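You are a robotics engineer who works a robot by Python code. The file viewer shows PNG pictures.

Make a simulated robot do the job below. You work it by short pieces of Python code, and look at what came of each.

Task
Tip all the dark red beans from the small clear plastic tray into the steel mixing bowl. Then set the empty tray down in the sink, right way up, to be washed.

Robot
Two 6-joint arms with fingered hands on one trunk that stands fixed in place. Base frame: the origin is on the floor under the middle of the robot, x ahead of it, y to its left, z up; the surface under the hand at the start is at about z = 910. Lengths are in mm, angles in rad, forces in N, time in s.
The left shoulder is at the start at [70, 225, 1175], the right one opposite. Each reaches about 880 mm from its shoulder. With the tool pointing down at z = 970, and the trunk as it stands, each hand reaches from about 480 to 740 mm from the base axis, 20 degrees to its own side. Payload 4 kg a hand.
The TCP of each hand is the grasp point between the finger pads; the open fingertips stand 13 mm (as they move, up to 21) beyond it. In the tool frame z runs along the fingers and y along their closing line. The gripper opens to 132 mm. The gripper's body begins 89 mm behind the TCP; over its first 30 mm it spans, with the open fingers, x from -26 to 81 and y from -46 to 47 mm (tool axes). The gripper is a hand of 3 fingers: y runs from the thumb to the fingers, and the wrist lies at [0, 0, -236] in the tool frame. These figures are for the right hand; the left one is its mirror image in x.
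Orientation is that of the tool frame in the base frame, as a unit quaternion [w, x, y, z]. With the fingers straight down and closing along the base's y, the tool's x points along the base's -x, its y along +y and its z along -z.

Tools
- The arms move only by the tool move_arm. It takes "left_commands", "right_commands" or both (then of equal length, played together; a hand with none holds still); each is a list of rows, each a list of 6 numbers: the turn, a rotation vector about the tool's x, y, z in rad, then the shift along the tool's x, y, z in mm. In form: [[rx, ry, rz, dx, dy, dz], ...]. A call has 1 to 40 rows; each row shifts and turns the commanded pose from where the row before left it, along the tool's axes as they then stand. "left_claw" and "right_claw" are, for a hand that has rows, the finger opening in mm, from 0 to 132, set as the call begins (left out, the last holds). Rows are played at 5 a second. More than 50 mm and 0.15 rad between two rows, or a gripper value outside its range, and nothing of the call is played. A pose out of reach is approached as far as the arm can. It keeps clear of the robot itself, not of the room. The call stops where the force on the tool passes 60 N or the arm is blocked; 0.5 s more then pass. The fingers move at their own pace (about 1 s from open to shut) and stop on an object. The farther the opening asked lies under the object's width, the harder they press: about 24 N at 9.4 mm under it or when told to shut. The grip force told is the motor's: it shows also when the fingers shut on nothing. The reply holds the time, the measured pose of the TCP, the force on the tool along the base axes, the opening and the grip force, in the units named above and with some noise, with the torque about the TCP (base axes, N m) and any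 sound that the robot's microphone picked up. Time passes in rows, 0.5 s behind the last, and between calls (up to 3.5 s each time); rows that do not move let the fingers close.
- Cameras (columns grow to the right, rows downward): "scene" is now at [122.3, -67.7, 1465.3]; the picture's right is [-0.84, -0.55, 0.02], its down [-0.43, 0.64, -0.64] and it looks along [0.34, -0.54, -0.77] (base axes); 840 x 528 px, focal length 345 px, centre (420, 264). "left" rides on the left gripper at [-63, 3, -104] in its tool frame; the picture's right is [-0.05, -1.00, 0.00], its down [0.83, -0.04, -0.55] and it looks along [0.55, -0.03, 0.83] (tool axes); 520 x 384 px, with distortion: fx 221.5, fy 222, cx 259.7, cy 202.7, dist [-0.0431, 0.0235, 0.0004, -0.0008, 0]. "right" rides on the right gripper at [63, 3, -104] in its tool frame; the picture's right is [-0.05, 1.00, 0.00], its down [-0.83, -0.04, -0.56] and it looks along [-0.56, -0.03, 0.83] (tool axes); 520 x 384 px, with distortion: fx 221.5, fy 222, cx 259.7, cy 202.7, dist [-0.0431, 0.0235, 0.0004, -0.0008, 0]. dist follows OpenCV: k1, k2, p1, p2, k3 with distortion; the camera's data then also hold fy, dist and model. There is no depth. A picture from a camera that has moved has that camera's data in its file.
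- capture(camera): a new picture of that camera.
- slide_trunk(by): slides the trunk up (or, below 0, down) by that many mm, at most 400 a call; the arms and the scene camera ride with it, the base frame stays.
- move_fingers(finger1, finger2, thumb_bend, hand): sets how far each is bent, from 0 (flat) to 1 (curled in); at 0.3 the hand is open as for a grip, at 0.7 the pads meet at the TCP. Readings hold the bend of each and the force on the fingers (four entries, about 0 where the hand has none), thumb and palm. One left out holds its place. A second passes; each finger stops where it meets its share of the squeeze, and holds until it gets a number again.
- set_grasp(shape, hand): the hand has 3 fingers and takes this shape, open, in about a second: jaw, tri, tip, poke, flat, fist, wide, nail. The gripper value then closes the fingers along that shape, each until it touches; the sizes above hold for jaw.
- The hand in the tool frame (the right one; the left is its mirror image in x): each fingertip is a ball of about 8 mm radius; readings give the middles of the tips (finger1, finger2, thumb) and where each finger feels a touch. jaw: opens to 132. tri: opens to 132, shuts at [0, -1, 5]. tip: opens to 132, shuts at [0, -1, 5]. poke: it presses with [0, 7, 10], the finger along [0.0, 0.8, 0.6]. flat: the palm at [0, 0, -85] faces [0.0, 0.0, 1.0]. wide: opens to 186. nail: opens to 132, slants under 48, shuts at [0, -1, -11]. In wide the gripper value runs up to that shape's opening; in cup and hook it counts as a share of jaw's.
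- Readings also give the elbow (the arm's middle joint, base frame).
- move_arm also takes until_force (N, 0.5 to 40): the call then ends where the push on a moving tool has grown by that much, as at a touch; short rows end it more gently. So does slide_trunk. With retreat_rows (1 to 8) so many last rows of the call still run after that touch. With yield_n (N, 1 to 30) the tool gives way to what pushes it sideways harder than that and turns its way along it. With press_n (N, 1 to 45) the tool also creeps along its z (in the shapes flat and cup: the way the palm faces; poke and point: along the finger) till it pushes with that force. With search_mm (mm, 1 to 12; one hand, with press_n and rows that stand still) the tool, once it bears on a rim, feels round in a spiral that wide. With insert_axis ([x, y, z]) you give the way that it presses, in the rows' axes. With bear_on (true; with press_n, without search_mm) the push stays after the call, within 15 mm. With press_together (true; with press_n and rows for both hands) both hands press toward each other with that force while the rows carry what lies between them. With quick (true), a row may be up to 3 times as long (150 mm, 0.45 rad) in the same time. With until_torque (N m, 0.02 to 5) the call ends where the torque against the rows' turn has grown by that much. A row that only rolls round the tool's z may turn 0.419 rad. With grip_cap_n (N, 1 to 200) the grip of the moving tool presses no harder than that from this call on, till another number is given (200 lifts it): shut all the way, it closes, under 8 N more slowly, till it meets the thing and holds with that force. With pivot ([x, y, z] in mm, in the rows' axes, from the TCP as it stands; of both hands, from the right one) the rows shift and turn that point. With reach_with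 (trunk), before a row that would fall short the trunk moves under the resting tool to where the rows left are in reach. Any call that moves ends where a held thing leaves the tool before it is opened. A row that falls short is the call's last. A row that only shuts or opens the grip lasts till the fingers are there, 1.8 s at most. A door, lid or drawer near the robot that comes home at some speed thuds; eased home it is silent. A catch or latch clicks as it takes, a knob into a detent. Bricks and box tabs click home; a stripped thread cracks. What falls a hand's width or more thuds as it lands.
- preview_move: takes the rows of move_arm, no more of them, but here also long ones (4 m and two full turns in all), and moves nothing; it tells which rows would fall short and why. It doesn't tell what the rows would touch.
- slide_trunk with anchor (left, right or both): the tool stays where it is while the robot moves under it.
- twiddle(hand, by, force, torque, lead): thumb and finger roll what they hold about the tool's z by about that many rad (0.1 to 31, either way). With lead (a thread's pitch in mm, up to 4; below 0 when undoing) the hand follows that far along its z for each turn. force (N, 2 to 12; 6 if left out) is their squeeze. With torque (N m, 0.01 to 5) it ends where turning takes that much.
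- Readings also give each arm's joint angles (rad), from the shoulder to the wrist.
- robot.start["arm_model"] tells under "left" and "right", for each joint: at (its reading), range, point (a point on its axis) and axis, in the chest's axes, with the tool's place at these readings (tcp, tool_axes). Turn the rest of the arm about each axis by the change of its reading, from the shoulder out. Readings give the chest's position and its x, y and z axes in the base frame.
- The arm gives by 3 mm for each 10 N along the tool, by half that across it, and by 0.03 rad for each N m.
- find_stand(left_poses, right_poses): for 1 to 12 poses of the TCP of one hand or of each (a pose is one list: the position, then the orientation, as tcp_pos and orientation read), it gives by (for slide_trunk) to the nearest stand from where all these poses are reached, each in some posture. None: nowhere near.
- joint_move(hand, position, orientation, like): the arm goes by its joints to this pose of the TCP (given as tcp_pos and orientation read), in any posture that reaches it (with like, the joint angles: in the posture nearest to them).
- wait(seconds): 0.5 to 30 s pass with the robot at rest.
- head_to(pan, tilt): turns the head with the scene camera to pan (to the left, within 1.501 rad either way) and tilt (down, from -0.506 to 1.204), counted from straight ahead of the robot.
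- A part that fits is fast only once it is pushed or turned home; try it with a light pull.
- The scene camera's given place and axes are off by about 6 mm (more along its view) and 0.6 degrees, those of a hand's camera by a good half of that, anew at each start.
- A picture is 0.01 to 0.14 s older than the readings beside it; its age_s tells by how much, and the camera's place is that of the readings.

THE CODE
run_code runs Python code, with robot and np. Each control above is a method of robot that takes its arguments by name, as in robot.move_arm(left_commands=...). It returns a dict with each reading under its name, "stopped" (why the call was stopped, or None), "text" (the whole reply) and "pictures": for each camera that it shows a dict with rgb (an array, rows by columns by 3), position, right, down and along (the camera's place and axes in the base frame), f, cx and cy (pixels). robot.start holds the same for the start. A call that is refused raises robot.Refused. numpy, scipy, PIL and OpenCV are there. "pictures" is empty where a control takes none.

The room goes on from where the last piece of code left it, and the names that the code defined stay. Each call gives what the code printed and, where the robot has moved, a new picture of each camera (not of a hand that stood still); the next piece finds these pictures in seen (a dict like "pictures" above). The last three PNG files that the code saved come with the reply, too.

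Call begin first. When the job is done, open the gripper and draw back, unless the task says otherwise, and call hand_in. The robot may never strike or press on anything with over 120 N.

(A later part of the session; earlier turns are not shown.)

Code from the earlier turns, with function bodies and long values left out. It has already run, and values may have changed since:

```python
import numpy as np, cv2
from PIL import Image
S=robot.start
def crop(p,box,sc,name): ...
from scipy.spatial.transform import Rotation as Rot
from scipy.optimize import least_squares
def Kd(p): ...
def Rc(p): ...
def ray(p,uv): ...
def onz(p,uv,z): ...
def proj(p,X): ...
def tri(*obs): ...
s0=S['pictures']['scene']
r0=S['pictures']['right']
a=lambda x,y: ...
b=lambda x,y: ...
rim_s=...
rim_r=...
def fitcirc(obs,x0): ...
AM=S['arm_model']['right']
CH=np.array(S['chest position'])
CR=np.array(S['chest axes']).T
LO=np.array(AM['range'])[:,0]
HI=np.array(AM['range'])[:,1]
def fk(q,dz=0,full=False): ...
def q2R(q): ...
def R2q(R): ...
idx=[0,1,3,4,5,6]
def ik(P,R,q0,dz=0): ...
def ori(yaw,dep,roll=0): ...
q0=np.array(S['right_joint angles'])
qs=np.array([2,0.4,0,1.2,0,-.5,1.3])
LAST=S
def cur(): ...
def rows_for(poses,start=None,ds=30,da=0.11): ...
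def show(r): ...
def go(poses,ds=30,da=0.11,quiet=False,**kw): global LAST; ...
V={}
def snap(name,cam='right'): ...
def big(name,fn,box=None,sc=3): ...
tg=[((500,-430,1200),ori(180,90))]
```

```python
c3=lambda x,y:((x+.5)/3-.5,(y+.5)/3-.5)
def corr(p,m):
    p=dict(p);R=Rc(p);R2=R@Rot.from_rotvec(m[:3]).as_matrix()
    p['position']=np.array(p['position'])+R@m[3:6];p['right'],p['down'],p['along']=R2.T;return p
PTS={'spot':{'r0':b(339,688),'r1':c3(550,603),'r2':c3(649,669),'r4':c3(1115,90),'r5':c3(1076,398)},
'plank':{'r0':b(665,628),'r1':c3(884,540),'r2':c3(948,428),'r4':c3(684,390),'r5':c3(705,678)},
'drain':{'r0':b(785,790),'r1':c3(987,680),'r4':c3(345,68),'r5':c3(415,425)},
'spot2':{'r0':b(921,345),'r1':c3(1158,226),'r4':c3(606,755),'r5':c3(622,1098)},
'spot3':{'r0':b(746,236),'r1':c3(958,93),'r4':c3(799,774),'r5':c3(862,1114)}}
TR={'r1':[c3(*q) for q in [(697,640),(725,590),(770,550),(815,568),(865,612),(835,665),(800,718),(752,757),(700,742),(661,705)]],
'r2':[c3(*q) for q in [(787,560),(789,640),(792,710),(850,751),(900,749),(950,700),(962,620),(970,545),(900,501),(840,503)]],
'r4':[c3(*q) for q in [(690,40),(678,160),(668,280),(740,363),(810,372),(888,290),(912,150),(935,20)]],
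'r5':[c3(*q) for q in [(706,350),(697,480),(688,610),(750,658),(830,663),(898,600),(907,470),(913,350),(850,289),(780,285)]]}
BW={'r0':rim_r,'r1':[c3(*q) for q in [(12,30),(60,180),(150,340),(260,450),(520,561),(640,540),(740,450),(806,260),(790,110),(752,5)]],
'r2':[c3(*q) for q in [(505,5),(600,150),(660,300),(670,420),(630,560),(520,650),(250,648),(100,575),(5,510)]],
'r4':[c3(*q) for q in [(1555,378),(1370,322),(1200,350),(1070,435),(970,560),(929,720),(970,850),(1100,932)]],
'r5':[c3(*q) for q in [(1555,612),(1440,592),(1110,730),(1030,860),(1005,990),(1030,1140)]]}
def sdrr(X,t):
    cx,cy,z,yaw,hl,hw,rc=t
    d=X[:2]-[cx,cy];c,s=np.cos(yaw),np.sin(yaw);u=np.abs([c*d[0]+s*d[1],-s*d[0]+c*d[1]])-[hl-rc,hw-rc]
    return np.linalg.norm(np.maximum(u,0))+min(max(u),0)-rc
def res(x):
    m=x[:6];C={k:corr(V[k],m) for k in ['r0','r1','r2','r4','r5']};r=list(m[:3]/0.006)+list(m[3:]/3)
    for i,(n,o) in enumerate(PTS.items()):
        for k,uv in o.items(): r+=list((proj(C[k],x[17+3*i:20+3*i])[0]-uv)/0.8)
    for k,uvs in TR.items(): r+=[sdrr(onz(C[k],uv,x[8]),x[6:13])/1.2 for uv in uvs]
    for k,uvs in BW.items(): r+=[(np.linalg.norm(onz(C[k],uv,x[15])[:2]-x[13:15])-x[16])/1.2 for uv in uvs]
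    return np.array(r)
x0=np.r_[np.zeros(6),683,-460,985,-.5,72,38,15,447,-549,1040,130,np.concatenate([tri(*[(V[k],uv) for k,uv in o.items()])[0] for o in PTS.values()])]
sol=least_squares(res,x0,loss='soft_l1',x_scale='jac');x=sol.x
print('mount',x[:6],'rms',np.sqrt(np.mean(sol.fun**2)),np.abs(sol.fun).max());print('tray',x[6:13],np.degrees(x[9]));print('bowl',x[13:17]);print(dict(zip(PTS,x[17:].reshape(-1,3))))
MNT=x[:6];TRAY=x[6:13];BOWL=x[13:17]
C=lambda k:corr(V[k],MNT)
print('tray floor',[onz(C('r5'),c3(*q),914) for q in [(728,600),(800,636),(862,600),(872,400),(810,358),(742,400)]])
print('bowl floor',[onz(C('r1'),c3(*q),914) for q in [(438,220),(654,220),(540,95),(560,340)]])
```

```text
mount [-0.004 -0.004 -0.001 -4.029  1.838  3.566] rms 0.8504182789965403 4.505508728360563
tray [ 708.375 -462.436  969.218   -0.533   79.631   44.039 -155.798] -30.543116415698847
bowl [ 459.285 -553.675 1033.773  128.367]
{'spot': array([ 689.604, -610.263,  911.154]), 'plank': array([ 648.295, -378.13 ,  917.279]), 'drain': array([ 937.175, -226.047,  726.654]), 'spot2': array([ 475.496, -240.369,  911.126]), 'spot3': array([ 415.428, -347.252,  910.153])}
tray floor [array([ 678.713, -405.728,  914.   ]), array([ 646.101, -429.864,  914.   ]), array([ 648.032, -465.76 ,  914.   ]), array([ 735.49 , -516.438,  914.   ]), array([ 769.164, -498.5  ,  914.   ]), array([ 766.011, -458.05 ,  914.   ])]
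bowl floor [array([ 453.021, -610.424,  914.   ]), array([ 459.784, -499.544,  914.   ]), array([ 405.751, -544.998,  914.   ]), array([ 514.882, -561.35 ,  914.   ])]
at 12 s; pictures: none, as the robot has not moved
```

```python
x0=x.copy();x0[12]=20
sol=least_squares(lambda x:np.r_[res(x),(x[12]-20)/3],x0,loss='soft_l1',x_scale='jac');x=sol.x
print('mount',x[:6],'rms',np.sqrt(np.mean(sol.fun**2)),np.abs(sol.fun).max());print('tray',x[6:13],np.degrees(x[9]));print('bowl',x[13:17])
MNT=x[:6];TRAY=x[6:13];BOWL=x[13:17]
def rr(t,n=6):
    cx,cy,z,yaw,hl,hw,rc=t;P=[]
    for k,(sx,sy) in enumerate([(1,1),(-1,1),(-1,-1),(1,-1)]):
        for a_ in np.linspace(0,np.pi/2,n)+k*np.pi/2: P.append([sx*(hl-rc)+rc*np.cos(a_),sy*(hw-rc)+rc*np.sin(a_)])
    P=np.array(P);c,s=np.cos(yaw),np.sin(yaw)
    return np.c_[cx+c*P[:,0]-s*P[:,1],cy+s*P[:,0]+c*P[:,1],np.full(len(P),z)]
def circ(cx,cy,z,r): 
    t=np.linspace(0,2*np.pi,60);return np.c_[cx+r*np.cos(t),cy+r*np.sin(t),np.full(60,z)]
def over(p,curves,fn,sc=3,box=None):
    im=cv2.resize(p['rgb'],None,fx=sc,fy=sc,interpolation=cv2.INTER_CUBIC)
    for c in curves:
        uv=(proj(p,c)+.5)*sc-.5
        cv2.polylines(im,[np.clip(uv,-5000,5000).round().astype(np.int32)],True,(0,255,0),1,cv2.LINE_AA)
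    im=Image.fromarray(im)
    if box: im=im.crop([v*sc for v in box])
    im.save(fn)
cv=[rr(TRAY),circ(*BOWL)]
over(C('r3'),cv,'a.png');over(C('r5'),cv,'b.png');over(V['s0'],cv,'c.png',4,(200,80,500,300))
```

```text
mount [-0.004 -0.004 -0.001 -4.041  1.803  3.8  ] rms 0.7467755807592957 2.494163470840789
tray [ 708.811 -462.619  968.111   -0.537   79.993   44.203   22.517] -30.755026285523172
bowl [ 459.202 -553.811 1033.238  128.483]
at 12 s; pictures: a.png, b.png, c.png
```

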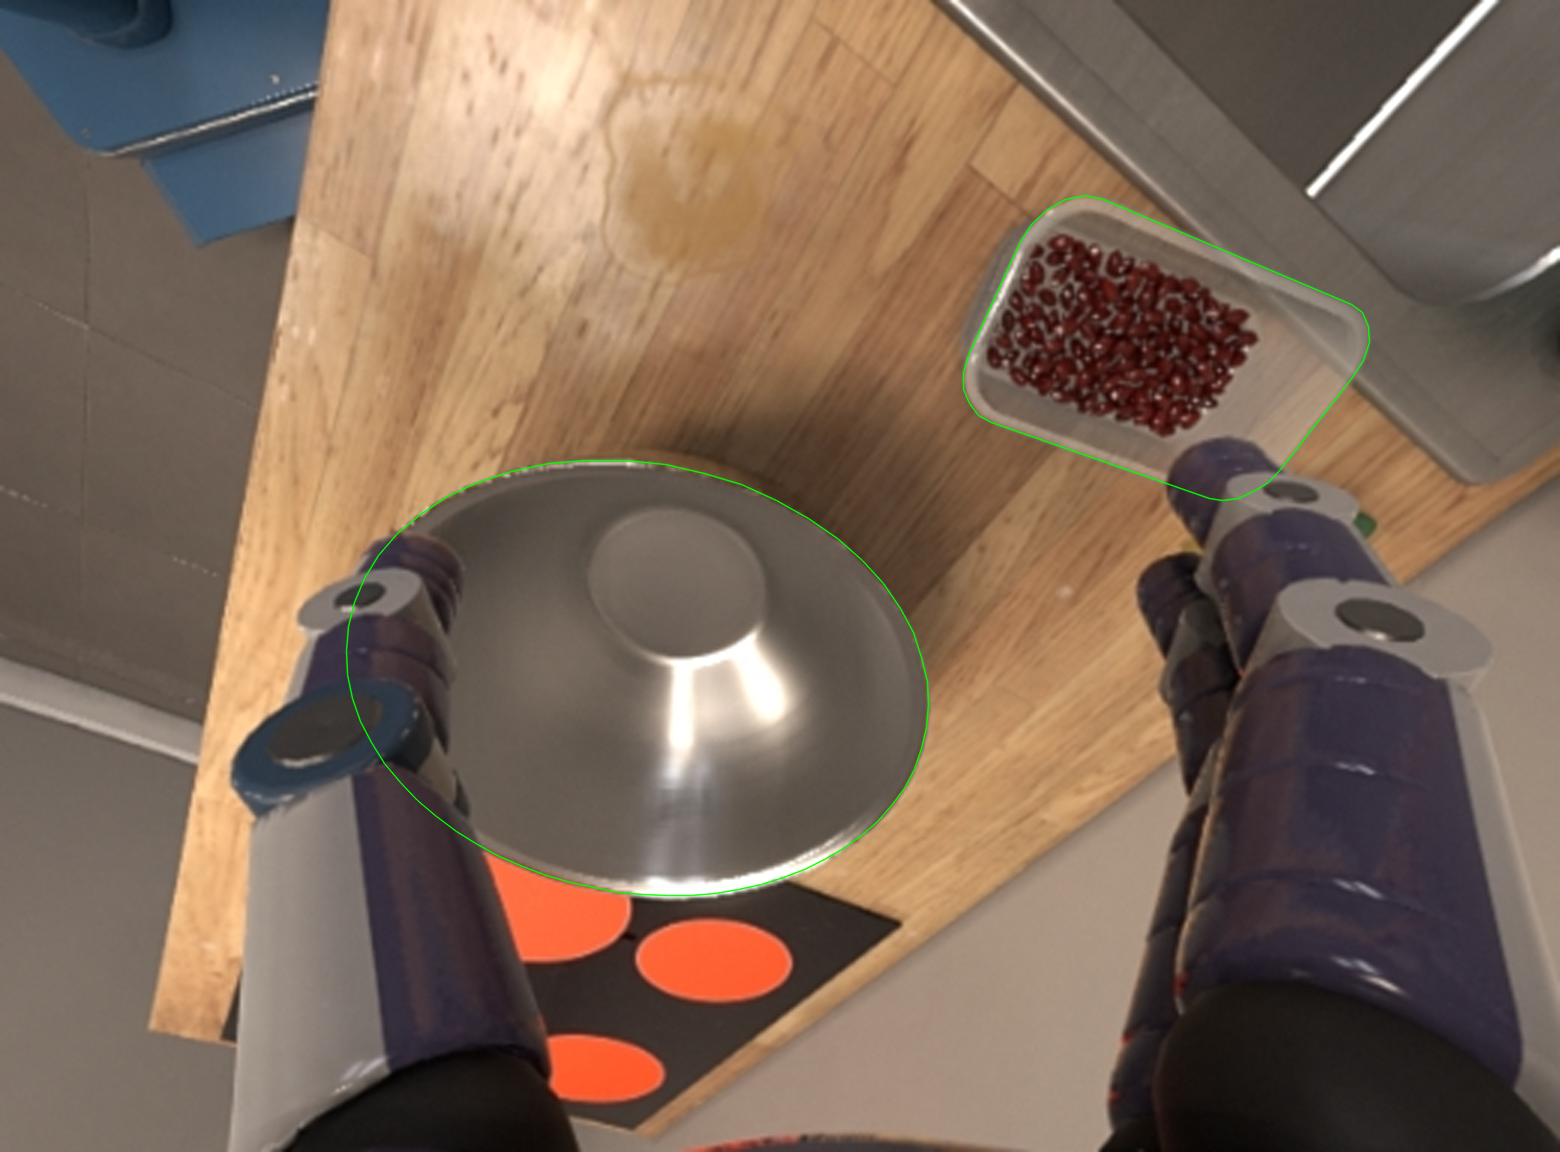

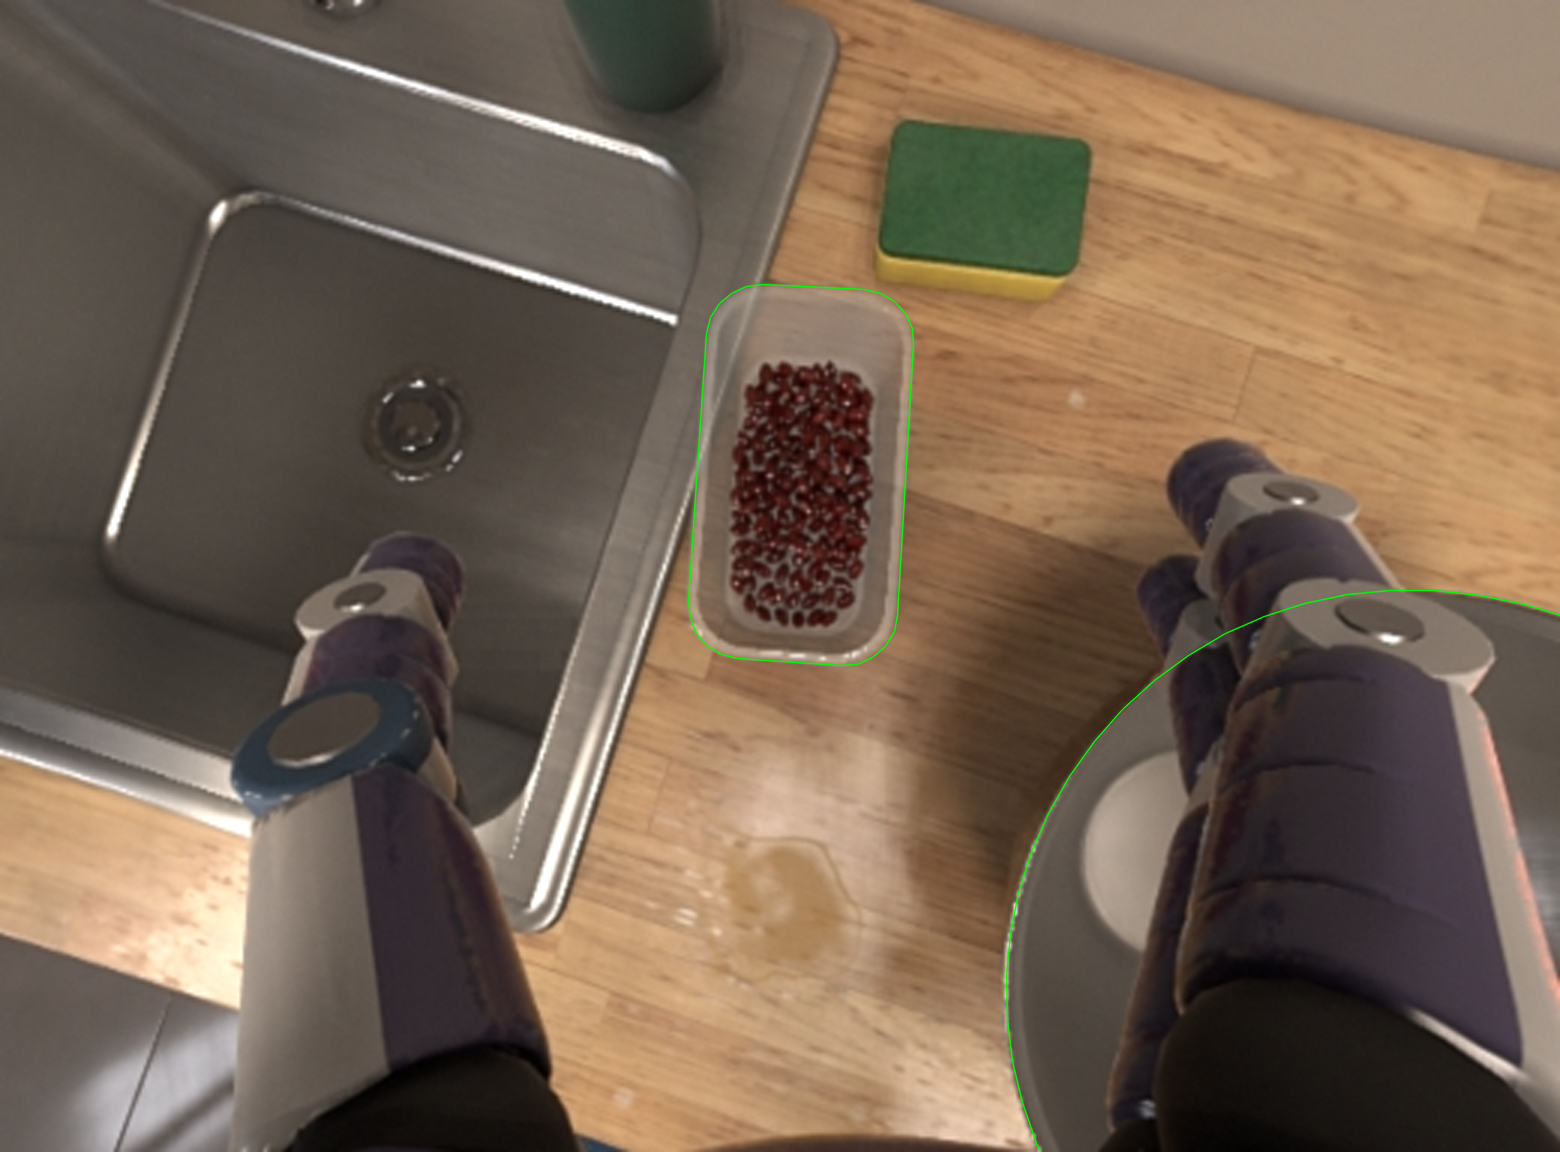

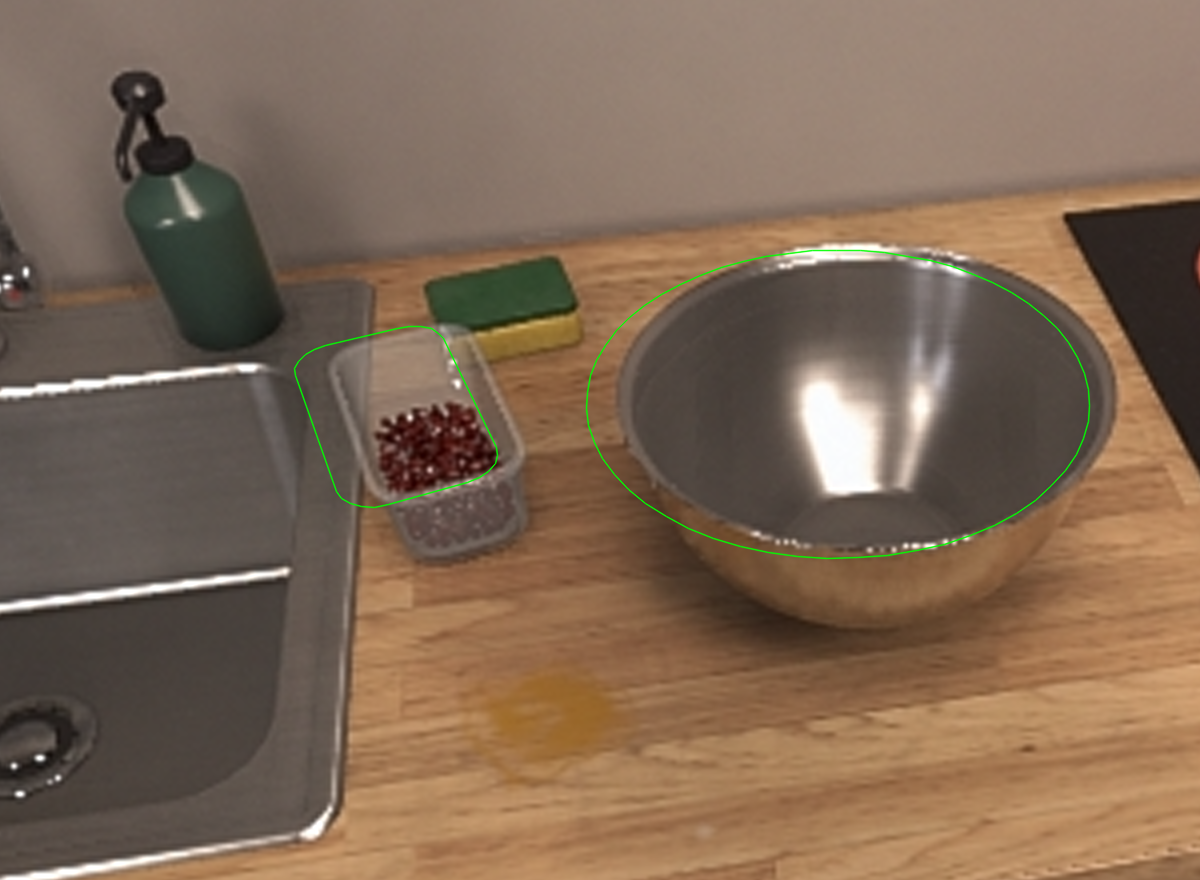

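```python
P3=dict(zip(PTS,x[17:].reshape(-1,3)))
trs=[a(*q) for q in [(331,375),(350,440),(378,495),(420,500),(480,484),(524,455),(500,385),(460,326),(400,333)]]
def rs(m):
    p=corr(s0,m);r=list(m[:3]/0.012)+list(m[3:]/7)
    r+=list(proj(p,P3['drain'])[0]-a(22,742))+list(proj(p,P3['spot2'])[0]-a(703,832))
    r+=[sdrr(onz(p,uv,TRAY[2]),TRAY)/2 for uv in trs]
    r+=[(np.linalg.norm(onz(p,uv,BOWL[2])[:2]-BOWL[:2])-BOWL[3])/2 for uv in rim_s]
    return r
so=least_squares(rs,np.zeros(6),loss='soft_l1',x_scale='jac');MS=so.x;print(MS,np.abs(so.fun).max())
CS=lambda p:corr(p,MS)
for z in (1100,1150,1200): print('spout',onz(CS(s0),(112,133),z))
go([((620,-280,1150),ori(0,50))],quiet=True); snap('r6')
go([((640,-260,1200),ori(0,15))],quiet=True); snap('r7')
big('r6','a.png');big('r7','b.png');big('s0','c.png',(0,0,330,350),4)
```

```text
[ -0.01   -0.01    0.002  -7.109  -2.238 -10.749] 58.532676072305094
spout [ 988.358 -251.992 1100.   ]
spout [ 873.287 -226.311 1150.   ]
spout [ 758.216 -200.629 1200.   ]
   err [-3.1  0.9 -2.4] [-0.362 -0.24  -0.01 ]
   err [ -9.8 -11.6 -35.2] [-0.296 23.048 -0.372]
at 15 s; pictures: scene, right, a.png, b.png, c.png
```

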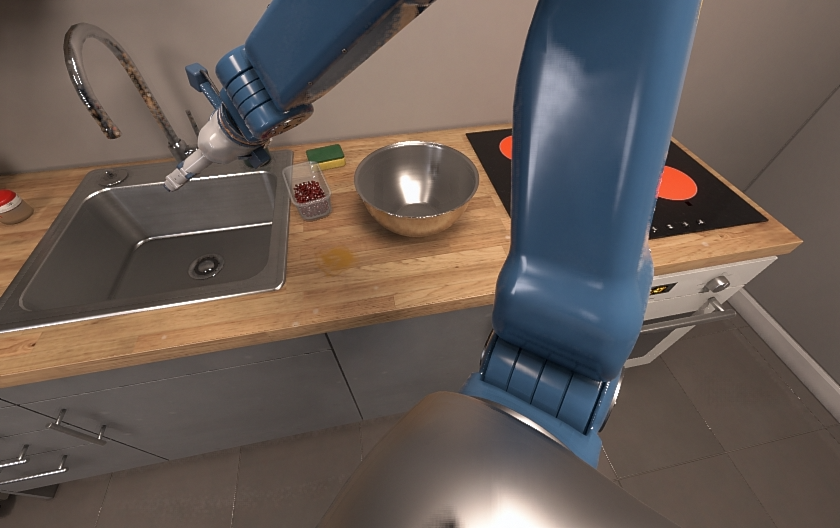

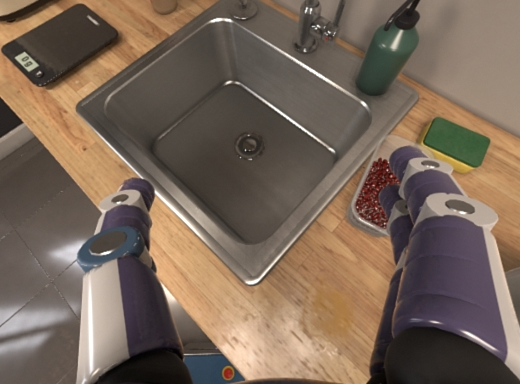

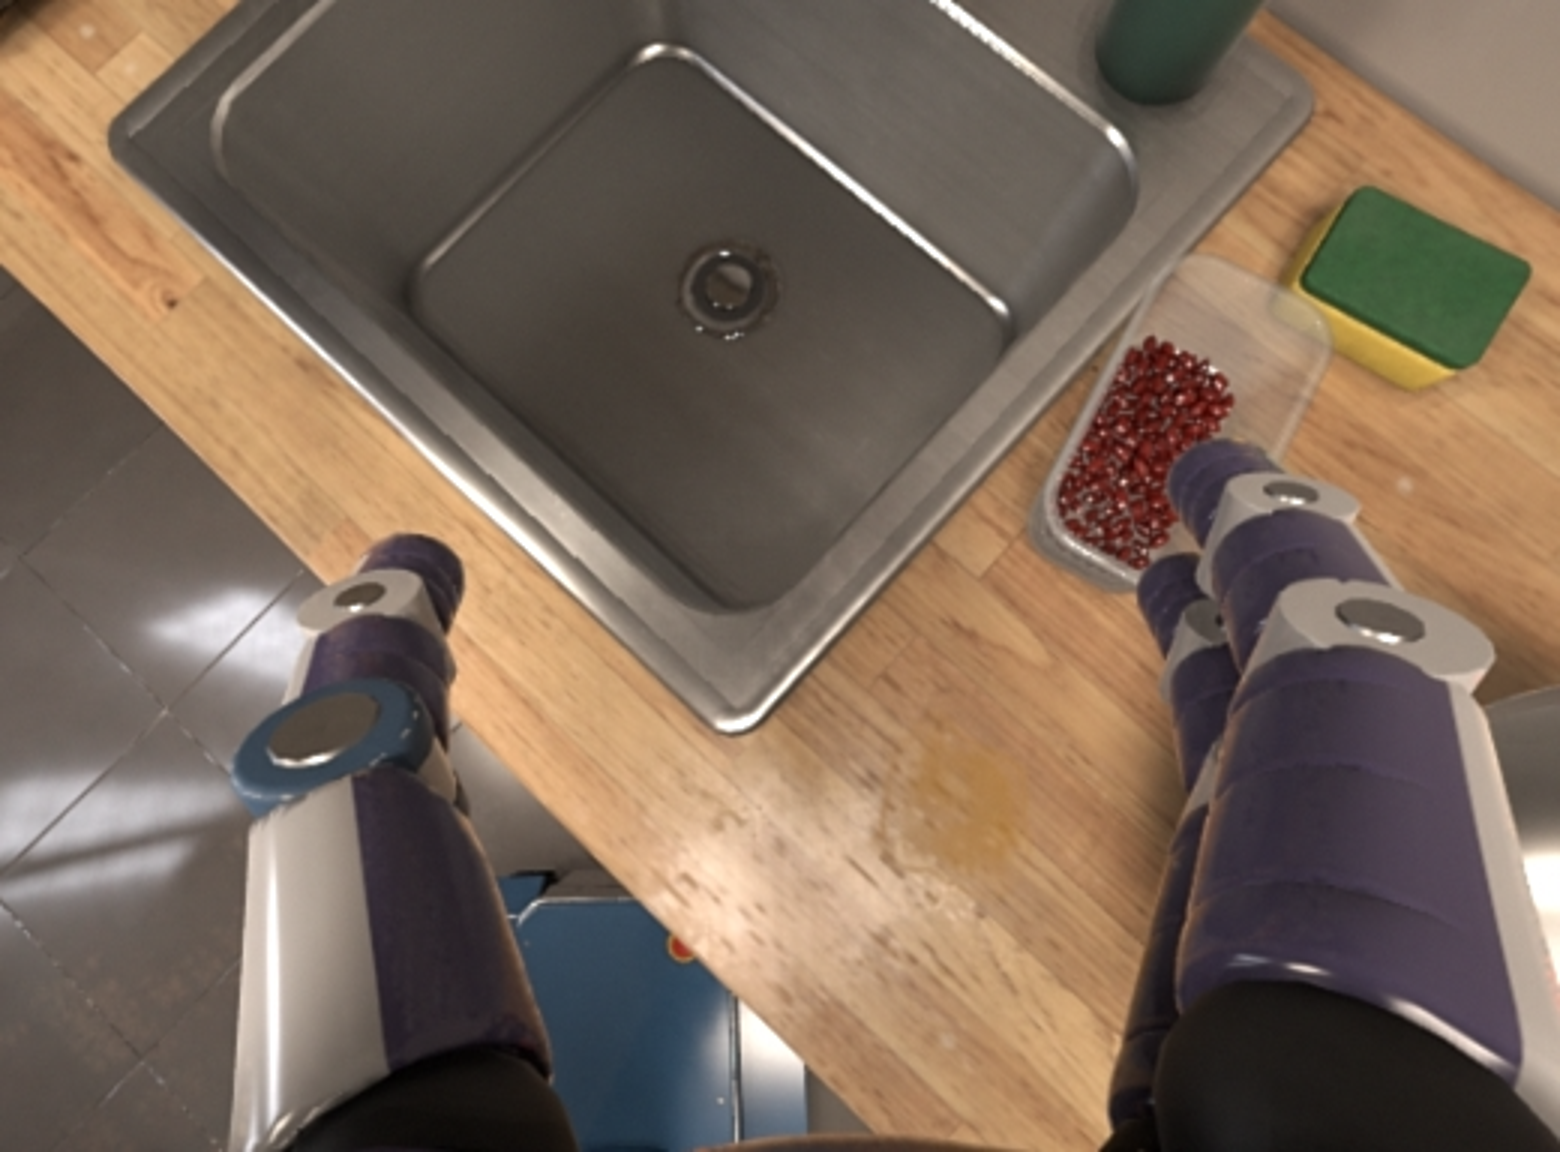

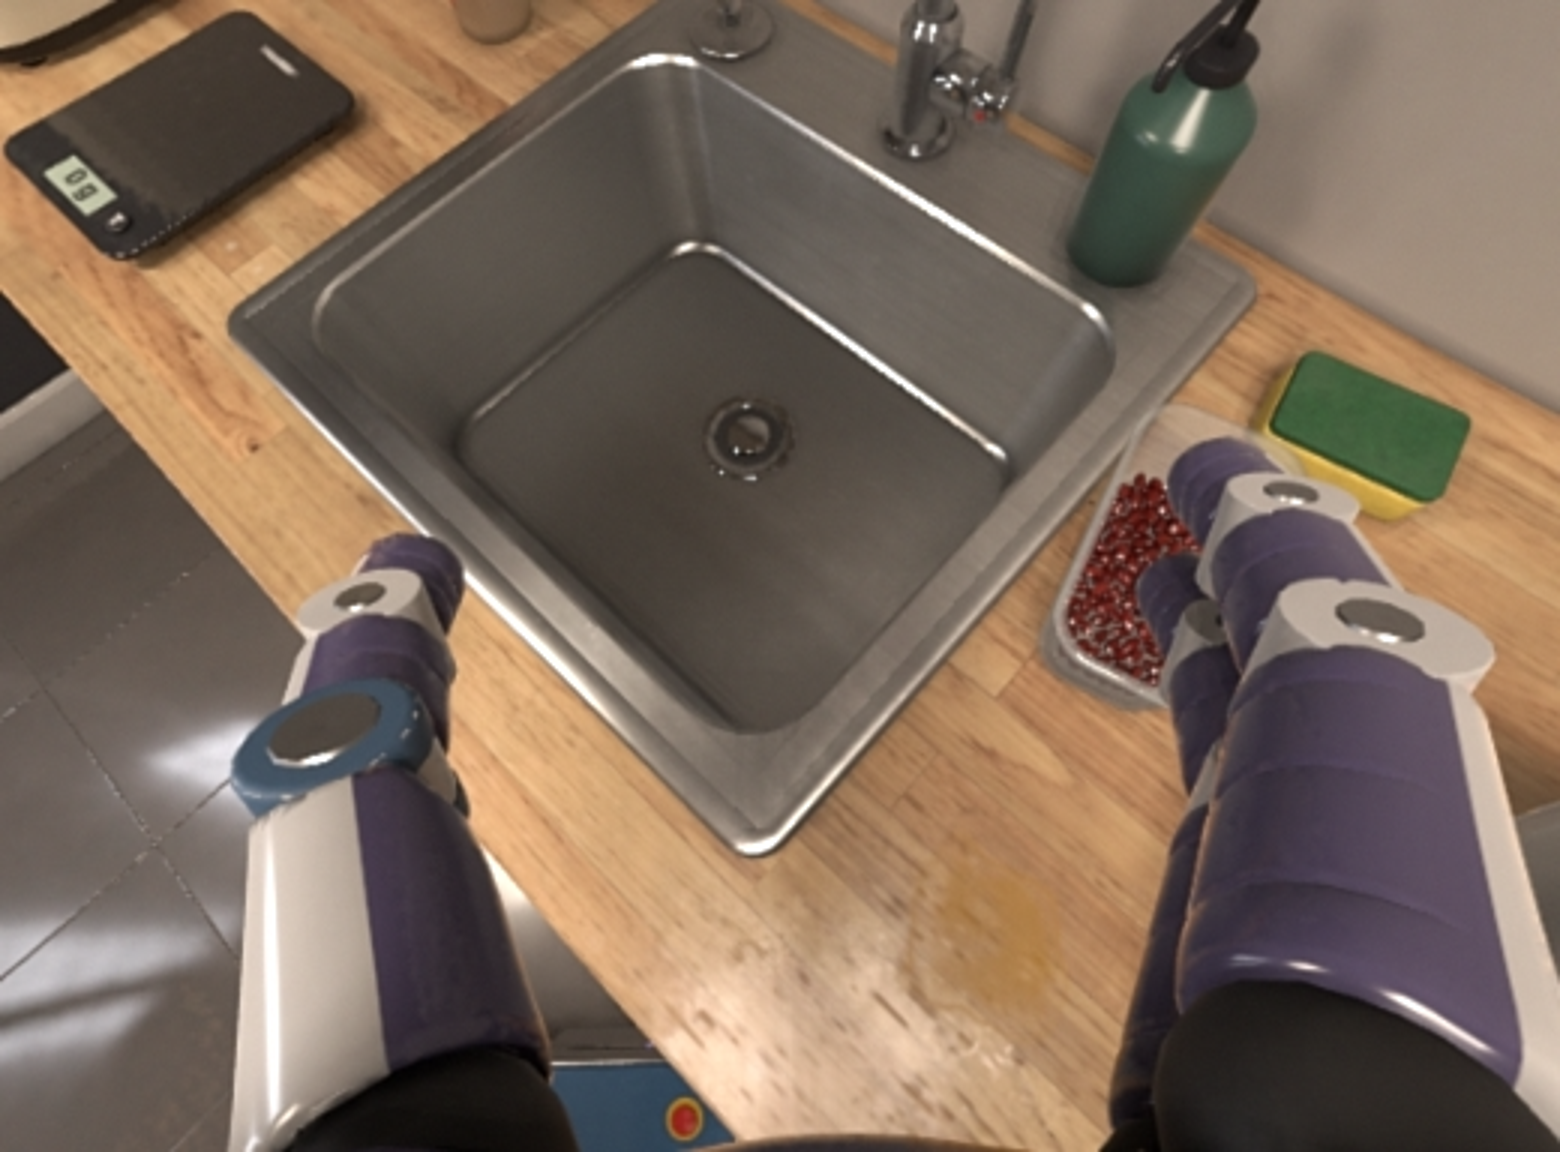

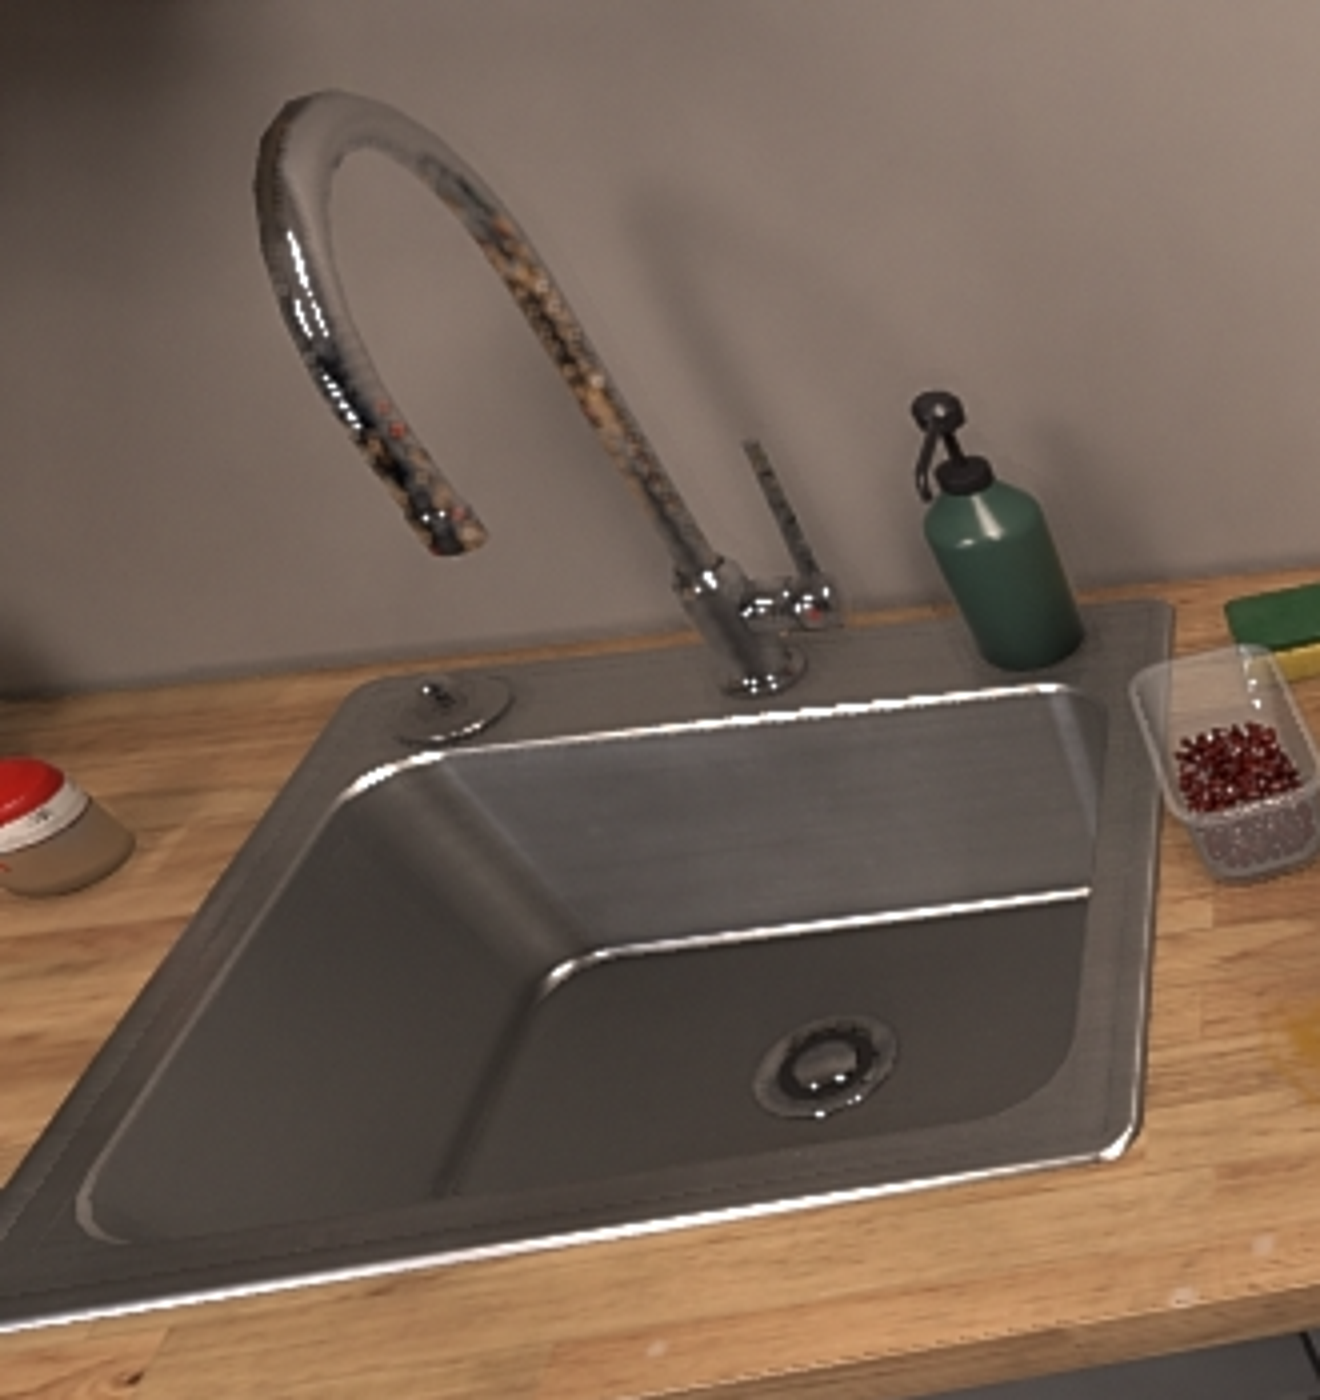

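```python
print(LAST['text'])
c4=lambda x,y:((x+.5)/4-.5,(y+.5)/4-.5)
def rs(m):
    p=corr(s0,m);r=list(m[:3]/0.012)+list(m[3:]/7)
    r+=list(proj(p,P3['drain'])[0]-a(22,742))+list(proj(p,P3['spot2'])[0]-c4(1263,1245))
    r+=[sdrr(onz(p,uv,TRAY[2]),TRAY)/2 for uv in trs]
    r+=[(np.linalg.norm(onz(p,uv,BOWL[2])[:2]-BOWL[:2])-BOWL[3])/2 for uv in rim_s]
    return r
so=least_squares(rs,np.zeros(6),loss='soft_l1',x_scale='jac');MS=so.x;print(MS,np.abs(so.fun).max())
for z in (1100,1150,1200): print('spout',onz(CS(s0),c4(458,540),z))
print('tap base',onz(C('r7'),c3(918,135),915),onz(CS(s0),c4(762,670),915))
p=C('r6')
print('inner rim',[onz(p,c3(*q),913).round() for q in [(740,612),(680,595),(800,578),(500,425),(230,185),(1000,365),(1138,190),(1000,45)]])
print('outer',[onz(p,c3(*q),911).round() for q in [(735,735),(108,140),(1313,100)]])
print('drain',tri((C('r6'),c3(727,287)),(C('r5'),c3(415,425)),(C('r7'),c3(748,438)),(C('r4'),c3(345,68)),(CS(s0),c4(826,1066))))
for z in (720,730,740): print('floor',[onz(p,c3(*q),z).round() for q in [(665,50),(412,295),(1010,325),(720,602),(550,465)]])
print('floor corner',tri((C('r6'),c3(660,48)),(C('r5'),c3(232,200)),(CS(s0),c4(562,968))))
```

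```text
time: 14.9
left_tcp_pos: [546.5, 224.6, 1246.1]
left_orientation: [-0.001, 0.0, 1.0, 0.0]
left_contact_force: [0.8, 0.4, 0.5]
left_wrist_torque: [0.0, 0.02, -0.01]
left_gripper_width: 131.8
left_grip_force: 0.1
left_shape: jaw
left_bend: [0.3, 0.3, 0.3]
left_finger forces: [0.0, 0.0, 0.0, 0.1, 0.1, 0.0]
left_fingertips: [[-11.9, 74.7, 4.6], [11.5, 73.9, 5.0], [-0.7, -74.7, 4.2]]
left_joint angles: [2.817, 0.0, 0.0, 1.274, 0.0, -1.527, 1.571]
left_elbow: [201.7, 225.4, 1470.4]
right_tcp_pos: [630.2, -271.6, 1164.8]
right_orientation: [0.004, 0.899, -0.001, 0.438]
right_contact_force: [-0.1, -0.4, 0.4]
right_wrist_torque: [-0.03, -0.01, 0.02]
right_gripper_width: 131.9
right_grip_force: 0.0
right_shape: jaw
right_bend: [0.3, 0.3, 0.3]
right_finger forces: [0.1, 0.0, 0.0, 0.0, 0.0, 0.0]
right_fingertips: [[12.1, 73.6, 4.9], [-12.0, 73.5, 4.1], [-0.3, -74.5, 3.6]]
right_joint angles: [2.993, 0.225, 0.0, 2.063, -1.642, -0.113, 3.014]
right_elbow: [146.3, -295.1, 1483.1]
right hand out of reach, approached as far as the arm can: row 3 (row 3: joint 1, 6 at its end (1 is at the shoulder); short by 7.0 mm and 0.087 rad)
right joints allow a turn about the tool's z of: [0.175, -6.109]
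trunk travel left (down, up): [-708.0, 132.0]
chest position: [22.2, 1.3, 1173.3]
chest axes: [[0.9998, 0.0002, -0.0189], [-0.0002, 1.0, 0.0], [0.0189, 0.0, 0.9998]]
head pan, tilt: [-0.991, 0.869]
[-0.006 -0.017 -0.001 -1.82  -0.723 -4.798] 4.006276205895233
spout [ 976.032 -250.433 1100.   ]
spout [ 860.513 -225.279 1150.   ]
spout [ 744.993 -200.124 1200.   ]
tap base [1073.211 -375.722  915.   ] [1071.011 -374.059  915.   ]
inner rim [array([ 636., -247.,  913.]), array([ 647., -215.,  913.]), array([ 653., -279.,  913.]), array([ 747., -116.,  913.]), array([905.,  50., 913.]), array([ 767., -395.,  913.]), array([ 868., -482.,  913.]), array([ 966., -411.,  913.])]
outer [array([ 572., -242.,  911.]), array([939., 126., 911.]), array([ 919., -588.,  911.])]
drain (array([ 931.868, -229.796,  737.216]), [np.float64(1.1), np.float64(0.8), np.float64(0.4), np.float64(0.1), np.float64(0.6)])
floor [array([1185., -177.,  720.]), array([955.,  56., 720.]), array([ 896., -471.,  720.]), array([ 666., -214.,  720.]), array([790., -71., 720.])]
floor [array([1174., -179.,  730.]), array([949.,  50., 730.]), array([ 890., -468.,  730.]), array([ 665., -215.,  730.]), array([787., -75., 730.])]
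floor [array([1163., -181.,  740.]), array([942.,  44., 740.]), array([ 885., -464.,  740.]), array([ 664., -216.,  740.]), array([783., -79., 740.])]
floor corner (array([1163.674, -177.761,  740.899]), [np.float64(1.4), np.float64(0.5), np.float64(0.9)])
at 15 s; pictures: none, as the robot has not moved
```

```python
tg=[((620,-280,1150),ori(0,55)),((520,-400,1200),ori(-40,90))]
print(robot.preview_move(right_commands=rows_for(tg))['text'])
go(tg,right_claw=78)
LAST=robot.wait(seconds=0.5)
snap('s1','scene');snap('r8');P,R=cur()
p=CS(V['s1']);u=proj(p,P+R@[0,0,-60])[0].astype(int)
cv=[[P+R@[0,y,z] for y,z in [(-44,0),(-44,-85),(44,-85),(44,0)]]]+[[P+R@[0,y,z] for y in (-70,70)] for z in (-25,-50)]
over(p,cv,'a.png',7,(u[0]-80,max(0,u[1]-90),u[0]+80,u[1]+70));big('r8','b.png')
print(LAST['right_bend'])
```

```text
right hand would fall short: row 1 (row 1: joint 1 at its end (1 is at the shoulder); short by 5.0 mm and 0.087 rad; another posture of the arm reaches the last pose; with reach_with the robot looks for a place from which the rows are in reach)
right fingertips at the last pose, as now bent (base frame): [[480.0, -465.0, 1195.0], [461.0, -450.0, 1194.0], [566.0, -343.0, 1197.0]]
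stopped None t 15.6
   right_tcp_pos [629.1, -271.6, 1163.9]
   right_orientation [0.005, 0.903, 0.0, 0.43]
   right_contact_force [-0.1, 0.4, 0.0]
   right_wrist_torque [0.01, 0.0, -0.03]
   right_gripper_width 103.5
   right_grip_force 0.1
   right_joint angles [2.995, 0.227, 0.0, 2.056, -1.426, -0.12, 2.794]
   right_finger forces [0.0, 0.0, 0.1, 0.1, 0.1, 0.0]
   right_fingertips [[12.6, 55.2, 5.3], [-12.2, 56.0, 4.9], [0.0, -58.5, 3.9]]
   chest position [22.4, 1.3, 1173.3]
  ! right hand out of reach, approached as far as the arm can: row 1 (row 1: joint 1 at its end (1 is at the shoulder); short by 5.0 mm and 0.087 rad)
   err [109.1 128.4 -36.1] [-18.324 -48.58   37.289]
[0.46, 0.46, 0.44]
at 16 s; pictures: scene, right, a.png, b.png
```

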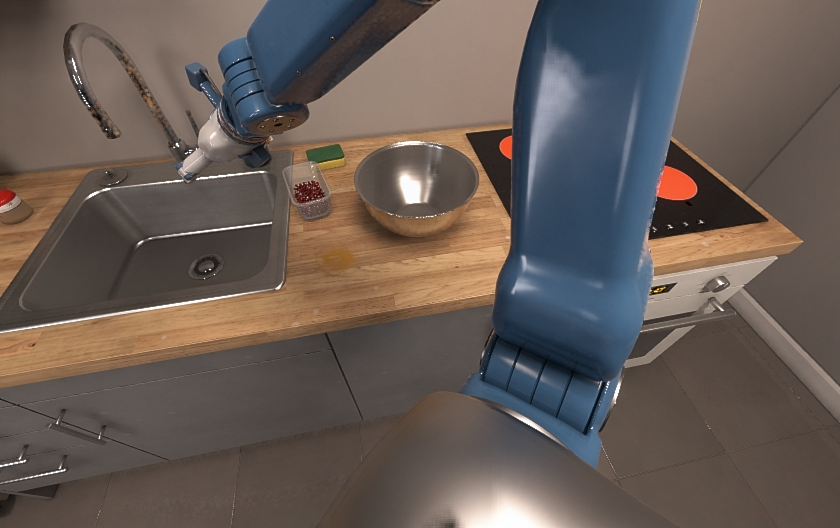

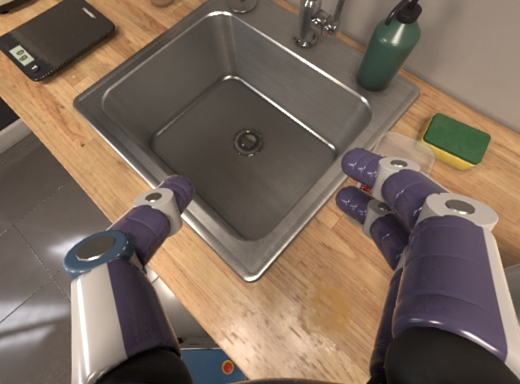

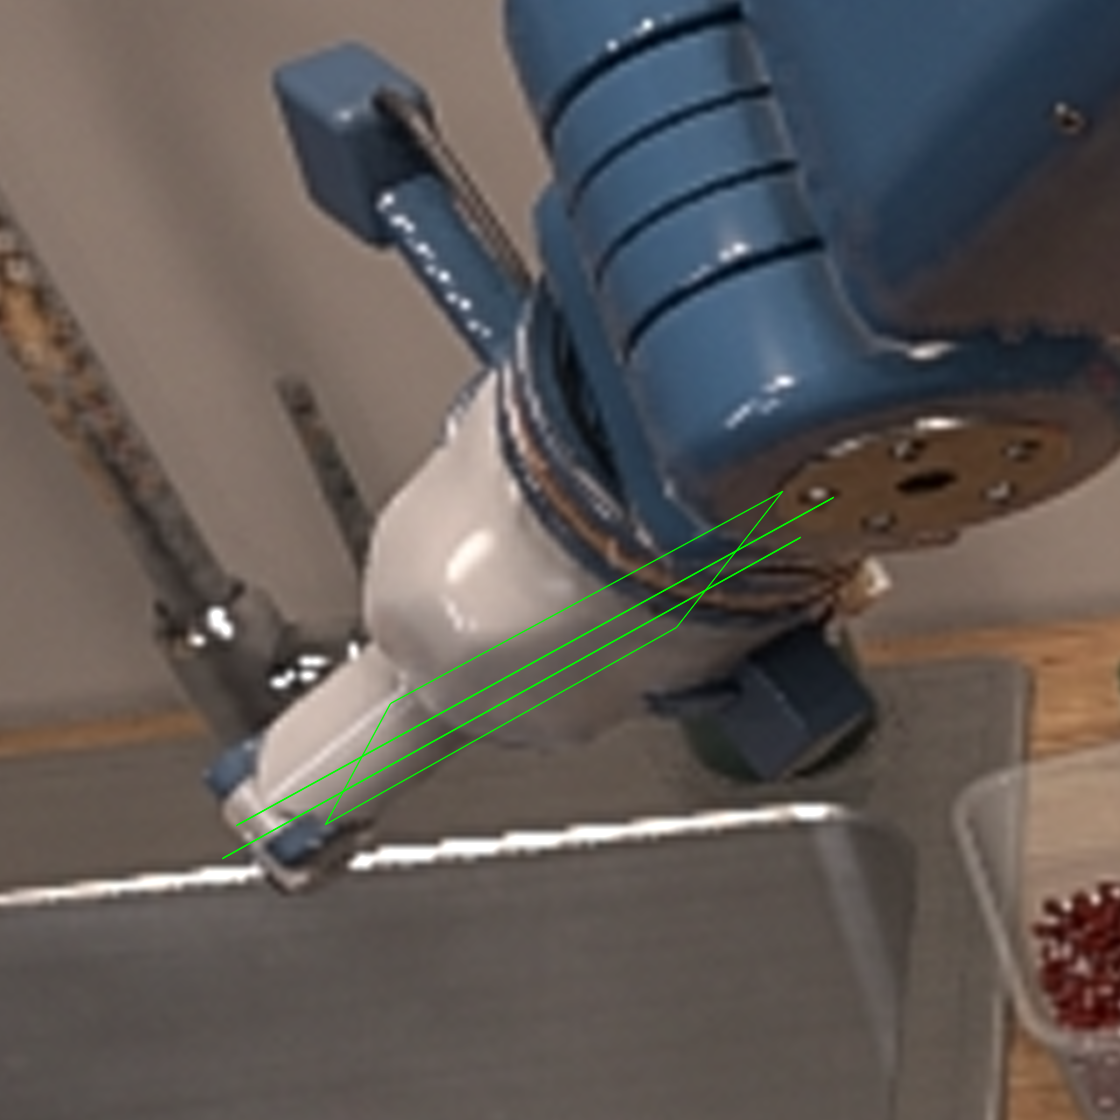

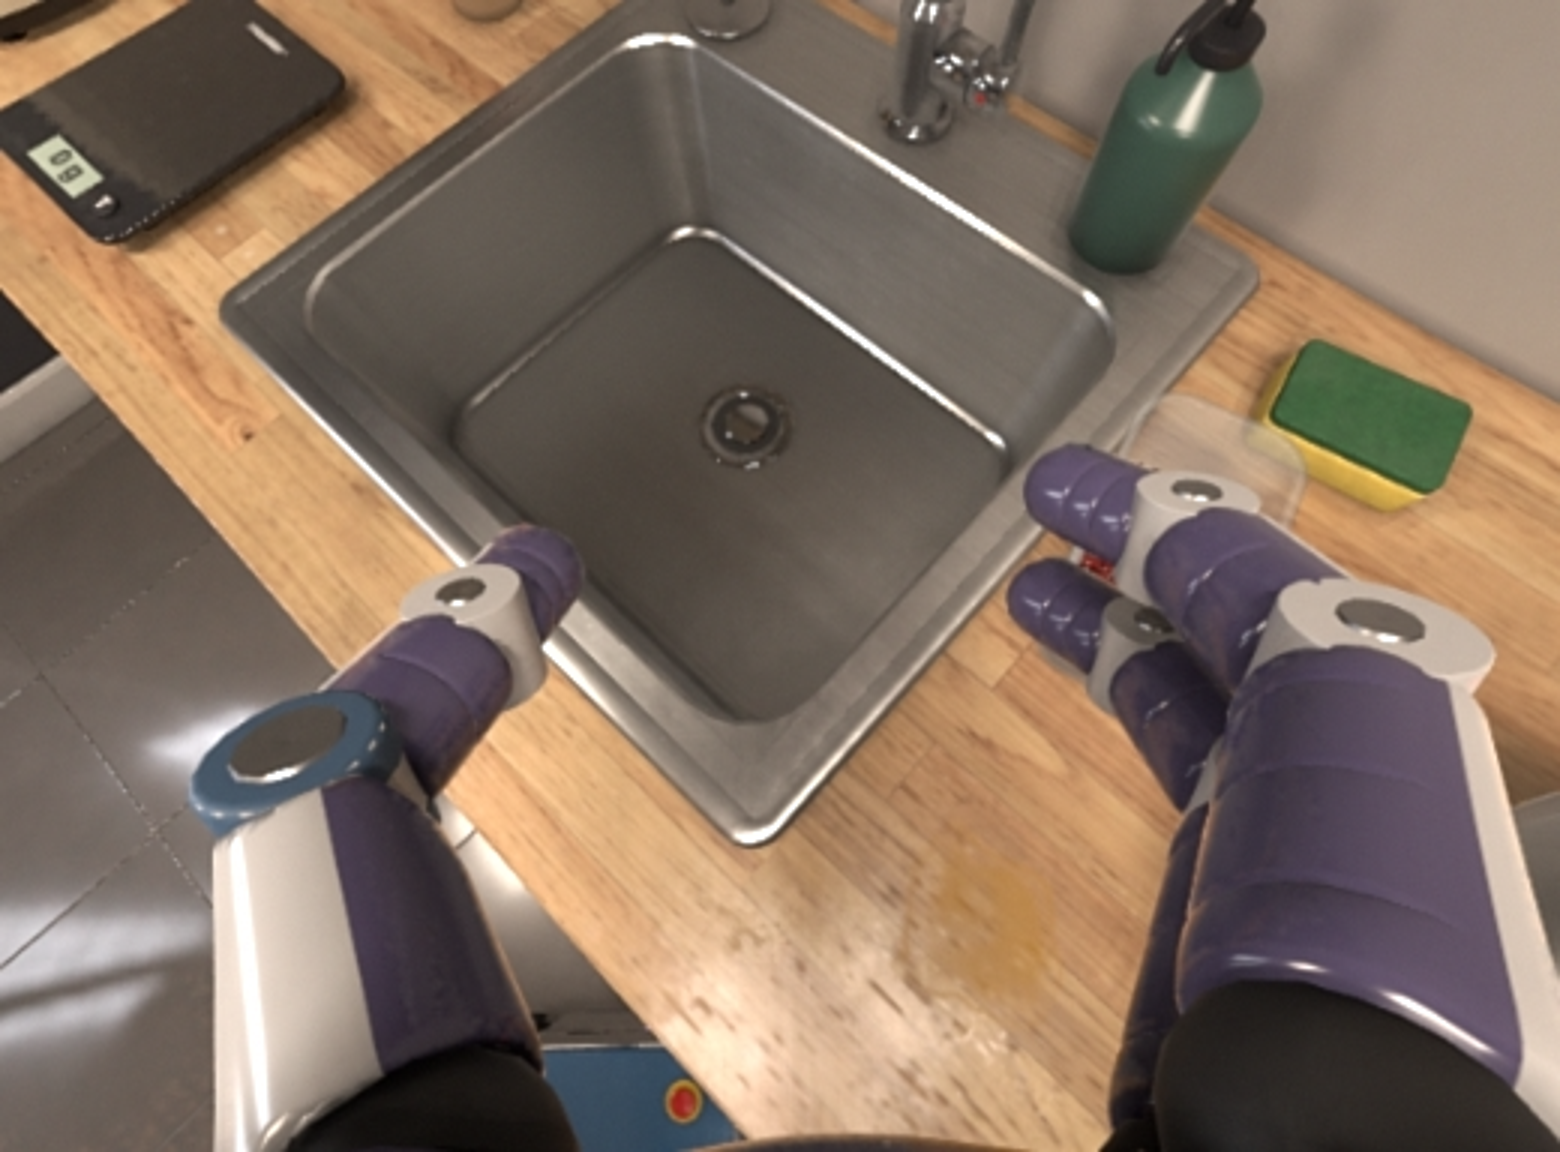

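```python
def go(poses,ds=30,da=0.11,quiet=False,force=False,**kw):
    global LAST
    rows=rows_for(poses,ds=ds,da=da)
    for i in range(0,len(rows),40):
        t=robot.preview_move(right_commands=rows[i:i+40])['text']
        if 'every row is in reach' not in t and not force: raise RuntimeError('not moved: '+t)
        LAST=robot.move_arm(right_commands=rows[i:i+40],**kw)
        if LAST['stopped'] or 'out of reach' in LAST['text']:
            show(LAST); return LAST
    if not quiet: show(LAST)
    P,R=cur();print('   err',P-np.array(poses[-1][0]),np.degrees(Rot.from_matrix(R@poses[-1][1].T).as_rotvec()))
    return LAST
LAST=robot.slide_trunk(by=80,anchor='right');show(LAST)
go([((620,-280,1160),ori(0,58)),((520,-400,1230),ori(-40,90))],right_claw=78)
snap('s1','scene');P,R=cur()
p=CS(V['s1']);u=proj(p,P+R@[0,0,-60])[0].astype(int)
cv=[[P+R@[0,y,z] for y,z in [(-44,0),(-44,-85),(44,-85),(44,0)]]]+[[P+R@[0,y,z] for y in (-70,70)] for z in (-25,-50)]
over(p,cv,'a.png',6,(u[0]-90,max(0,u[1]-110),u[0]+90,u[1]+70))
```

```text
stopped None t 17.2
   right_tcp_pos [626.2, -272.9, 1166.4]
   right_orientation [0.001, 0.902, 0.0, 0.431]
   right_contact_force [-0.3, 0.0, 0.2]
   right_wrist_torque [-0.01, -0.01, -0.01]
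   right_gripper_width 76.8
   right_grip_force 0.0
   right_joint angles [2.99, 0.244, 0.0, 2.079, -1.684, -0.122, 3.04]
   right_finger forces [0.0, 0.0, 0.0, 0.0, 0.0, 0.0]
   right_fingertips [[11.5, 45.0, 5.4], [-11.8, 45.8, 5.3], [-0.6, -47.7, 3.4]]
   chest position [22.6, -0.4, 1185.0]
Traceback (most recent call last):
  File "code11", line 15, in <module>
    go([((620,-280,1160),ori(0,58)),((520,-400,1230),ori(-40,90))],right_claw=78)
    ~~^^^^^^^^^^^^^^^^^^^^^^^^^^^^^^^^^^^^^^^^^^^^^^^^^^^^^^^^^^^^^^^^^^^^^^^^^^^
  File "code11", line 7, in go
    if 'every row is in reach' not in t and not force: raise RuntimeError('not moved: '+t)
                                                       ^^^^^^^^^^^^^^^^^^^^^^^^^^^^^^^^^^^
RuntimeError: not moved: right hand would fall short: row 1 (row 1: the arm can't take that pose from this posture; short by 2.0 mm and 0.07 rad; another posture of the arm reaches the last pose; with reach_with the robot looks for a place from which the rows are in reach)
right fingertips at the last pose, as now bent (base frame): [[500.0, -442.0, 1224.0], [481.0, -427.0, 1224.0], [551.0, -363.0, 1226.0]]
at 17 s; pictures: scene, right, left
```

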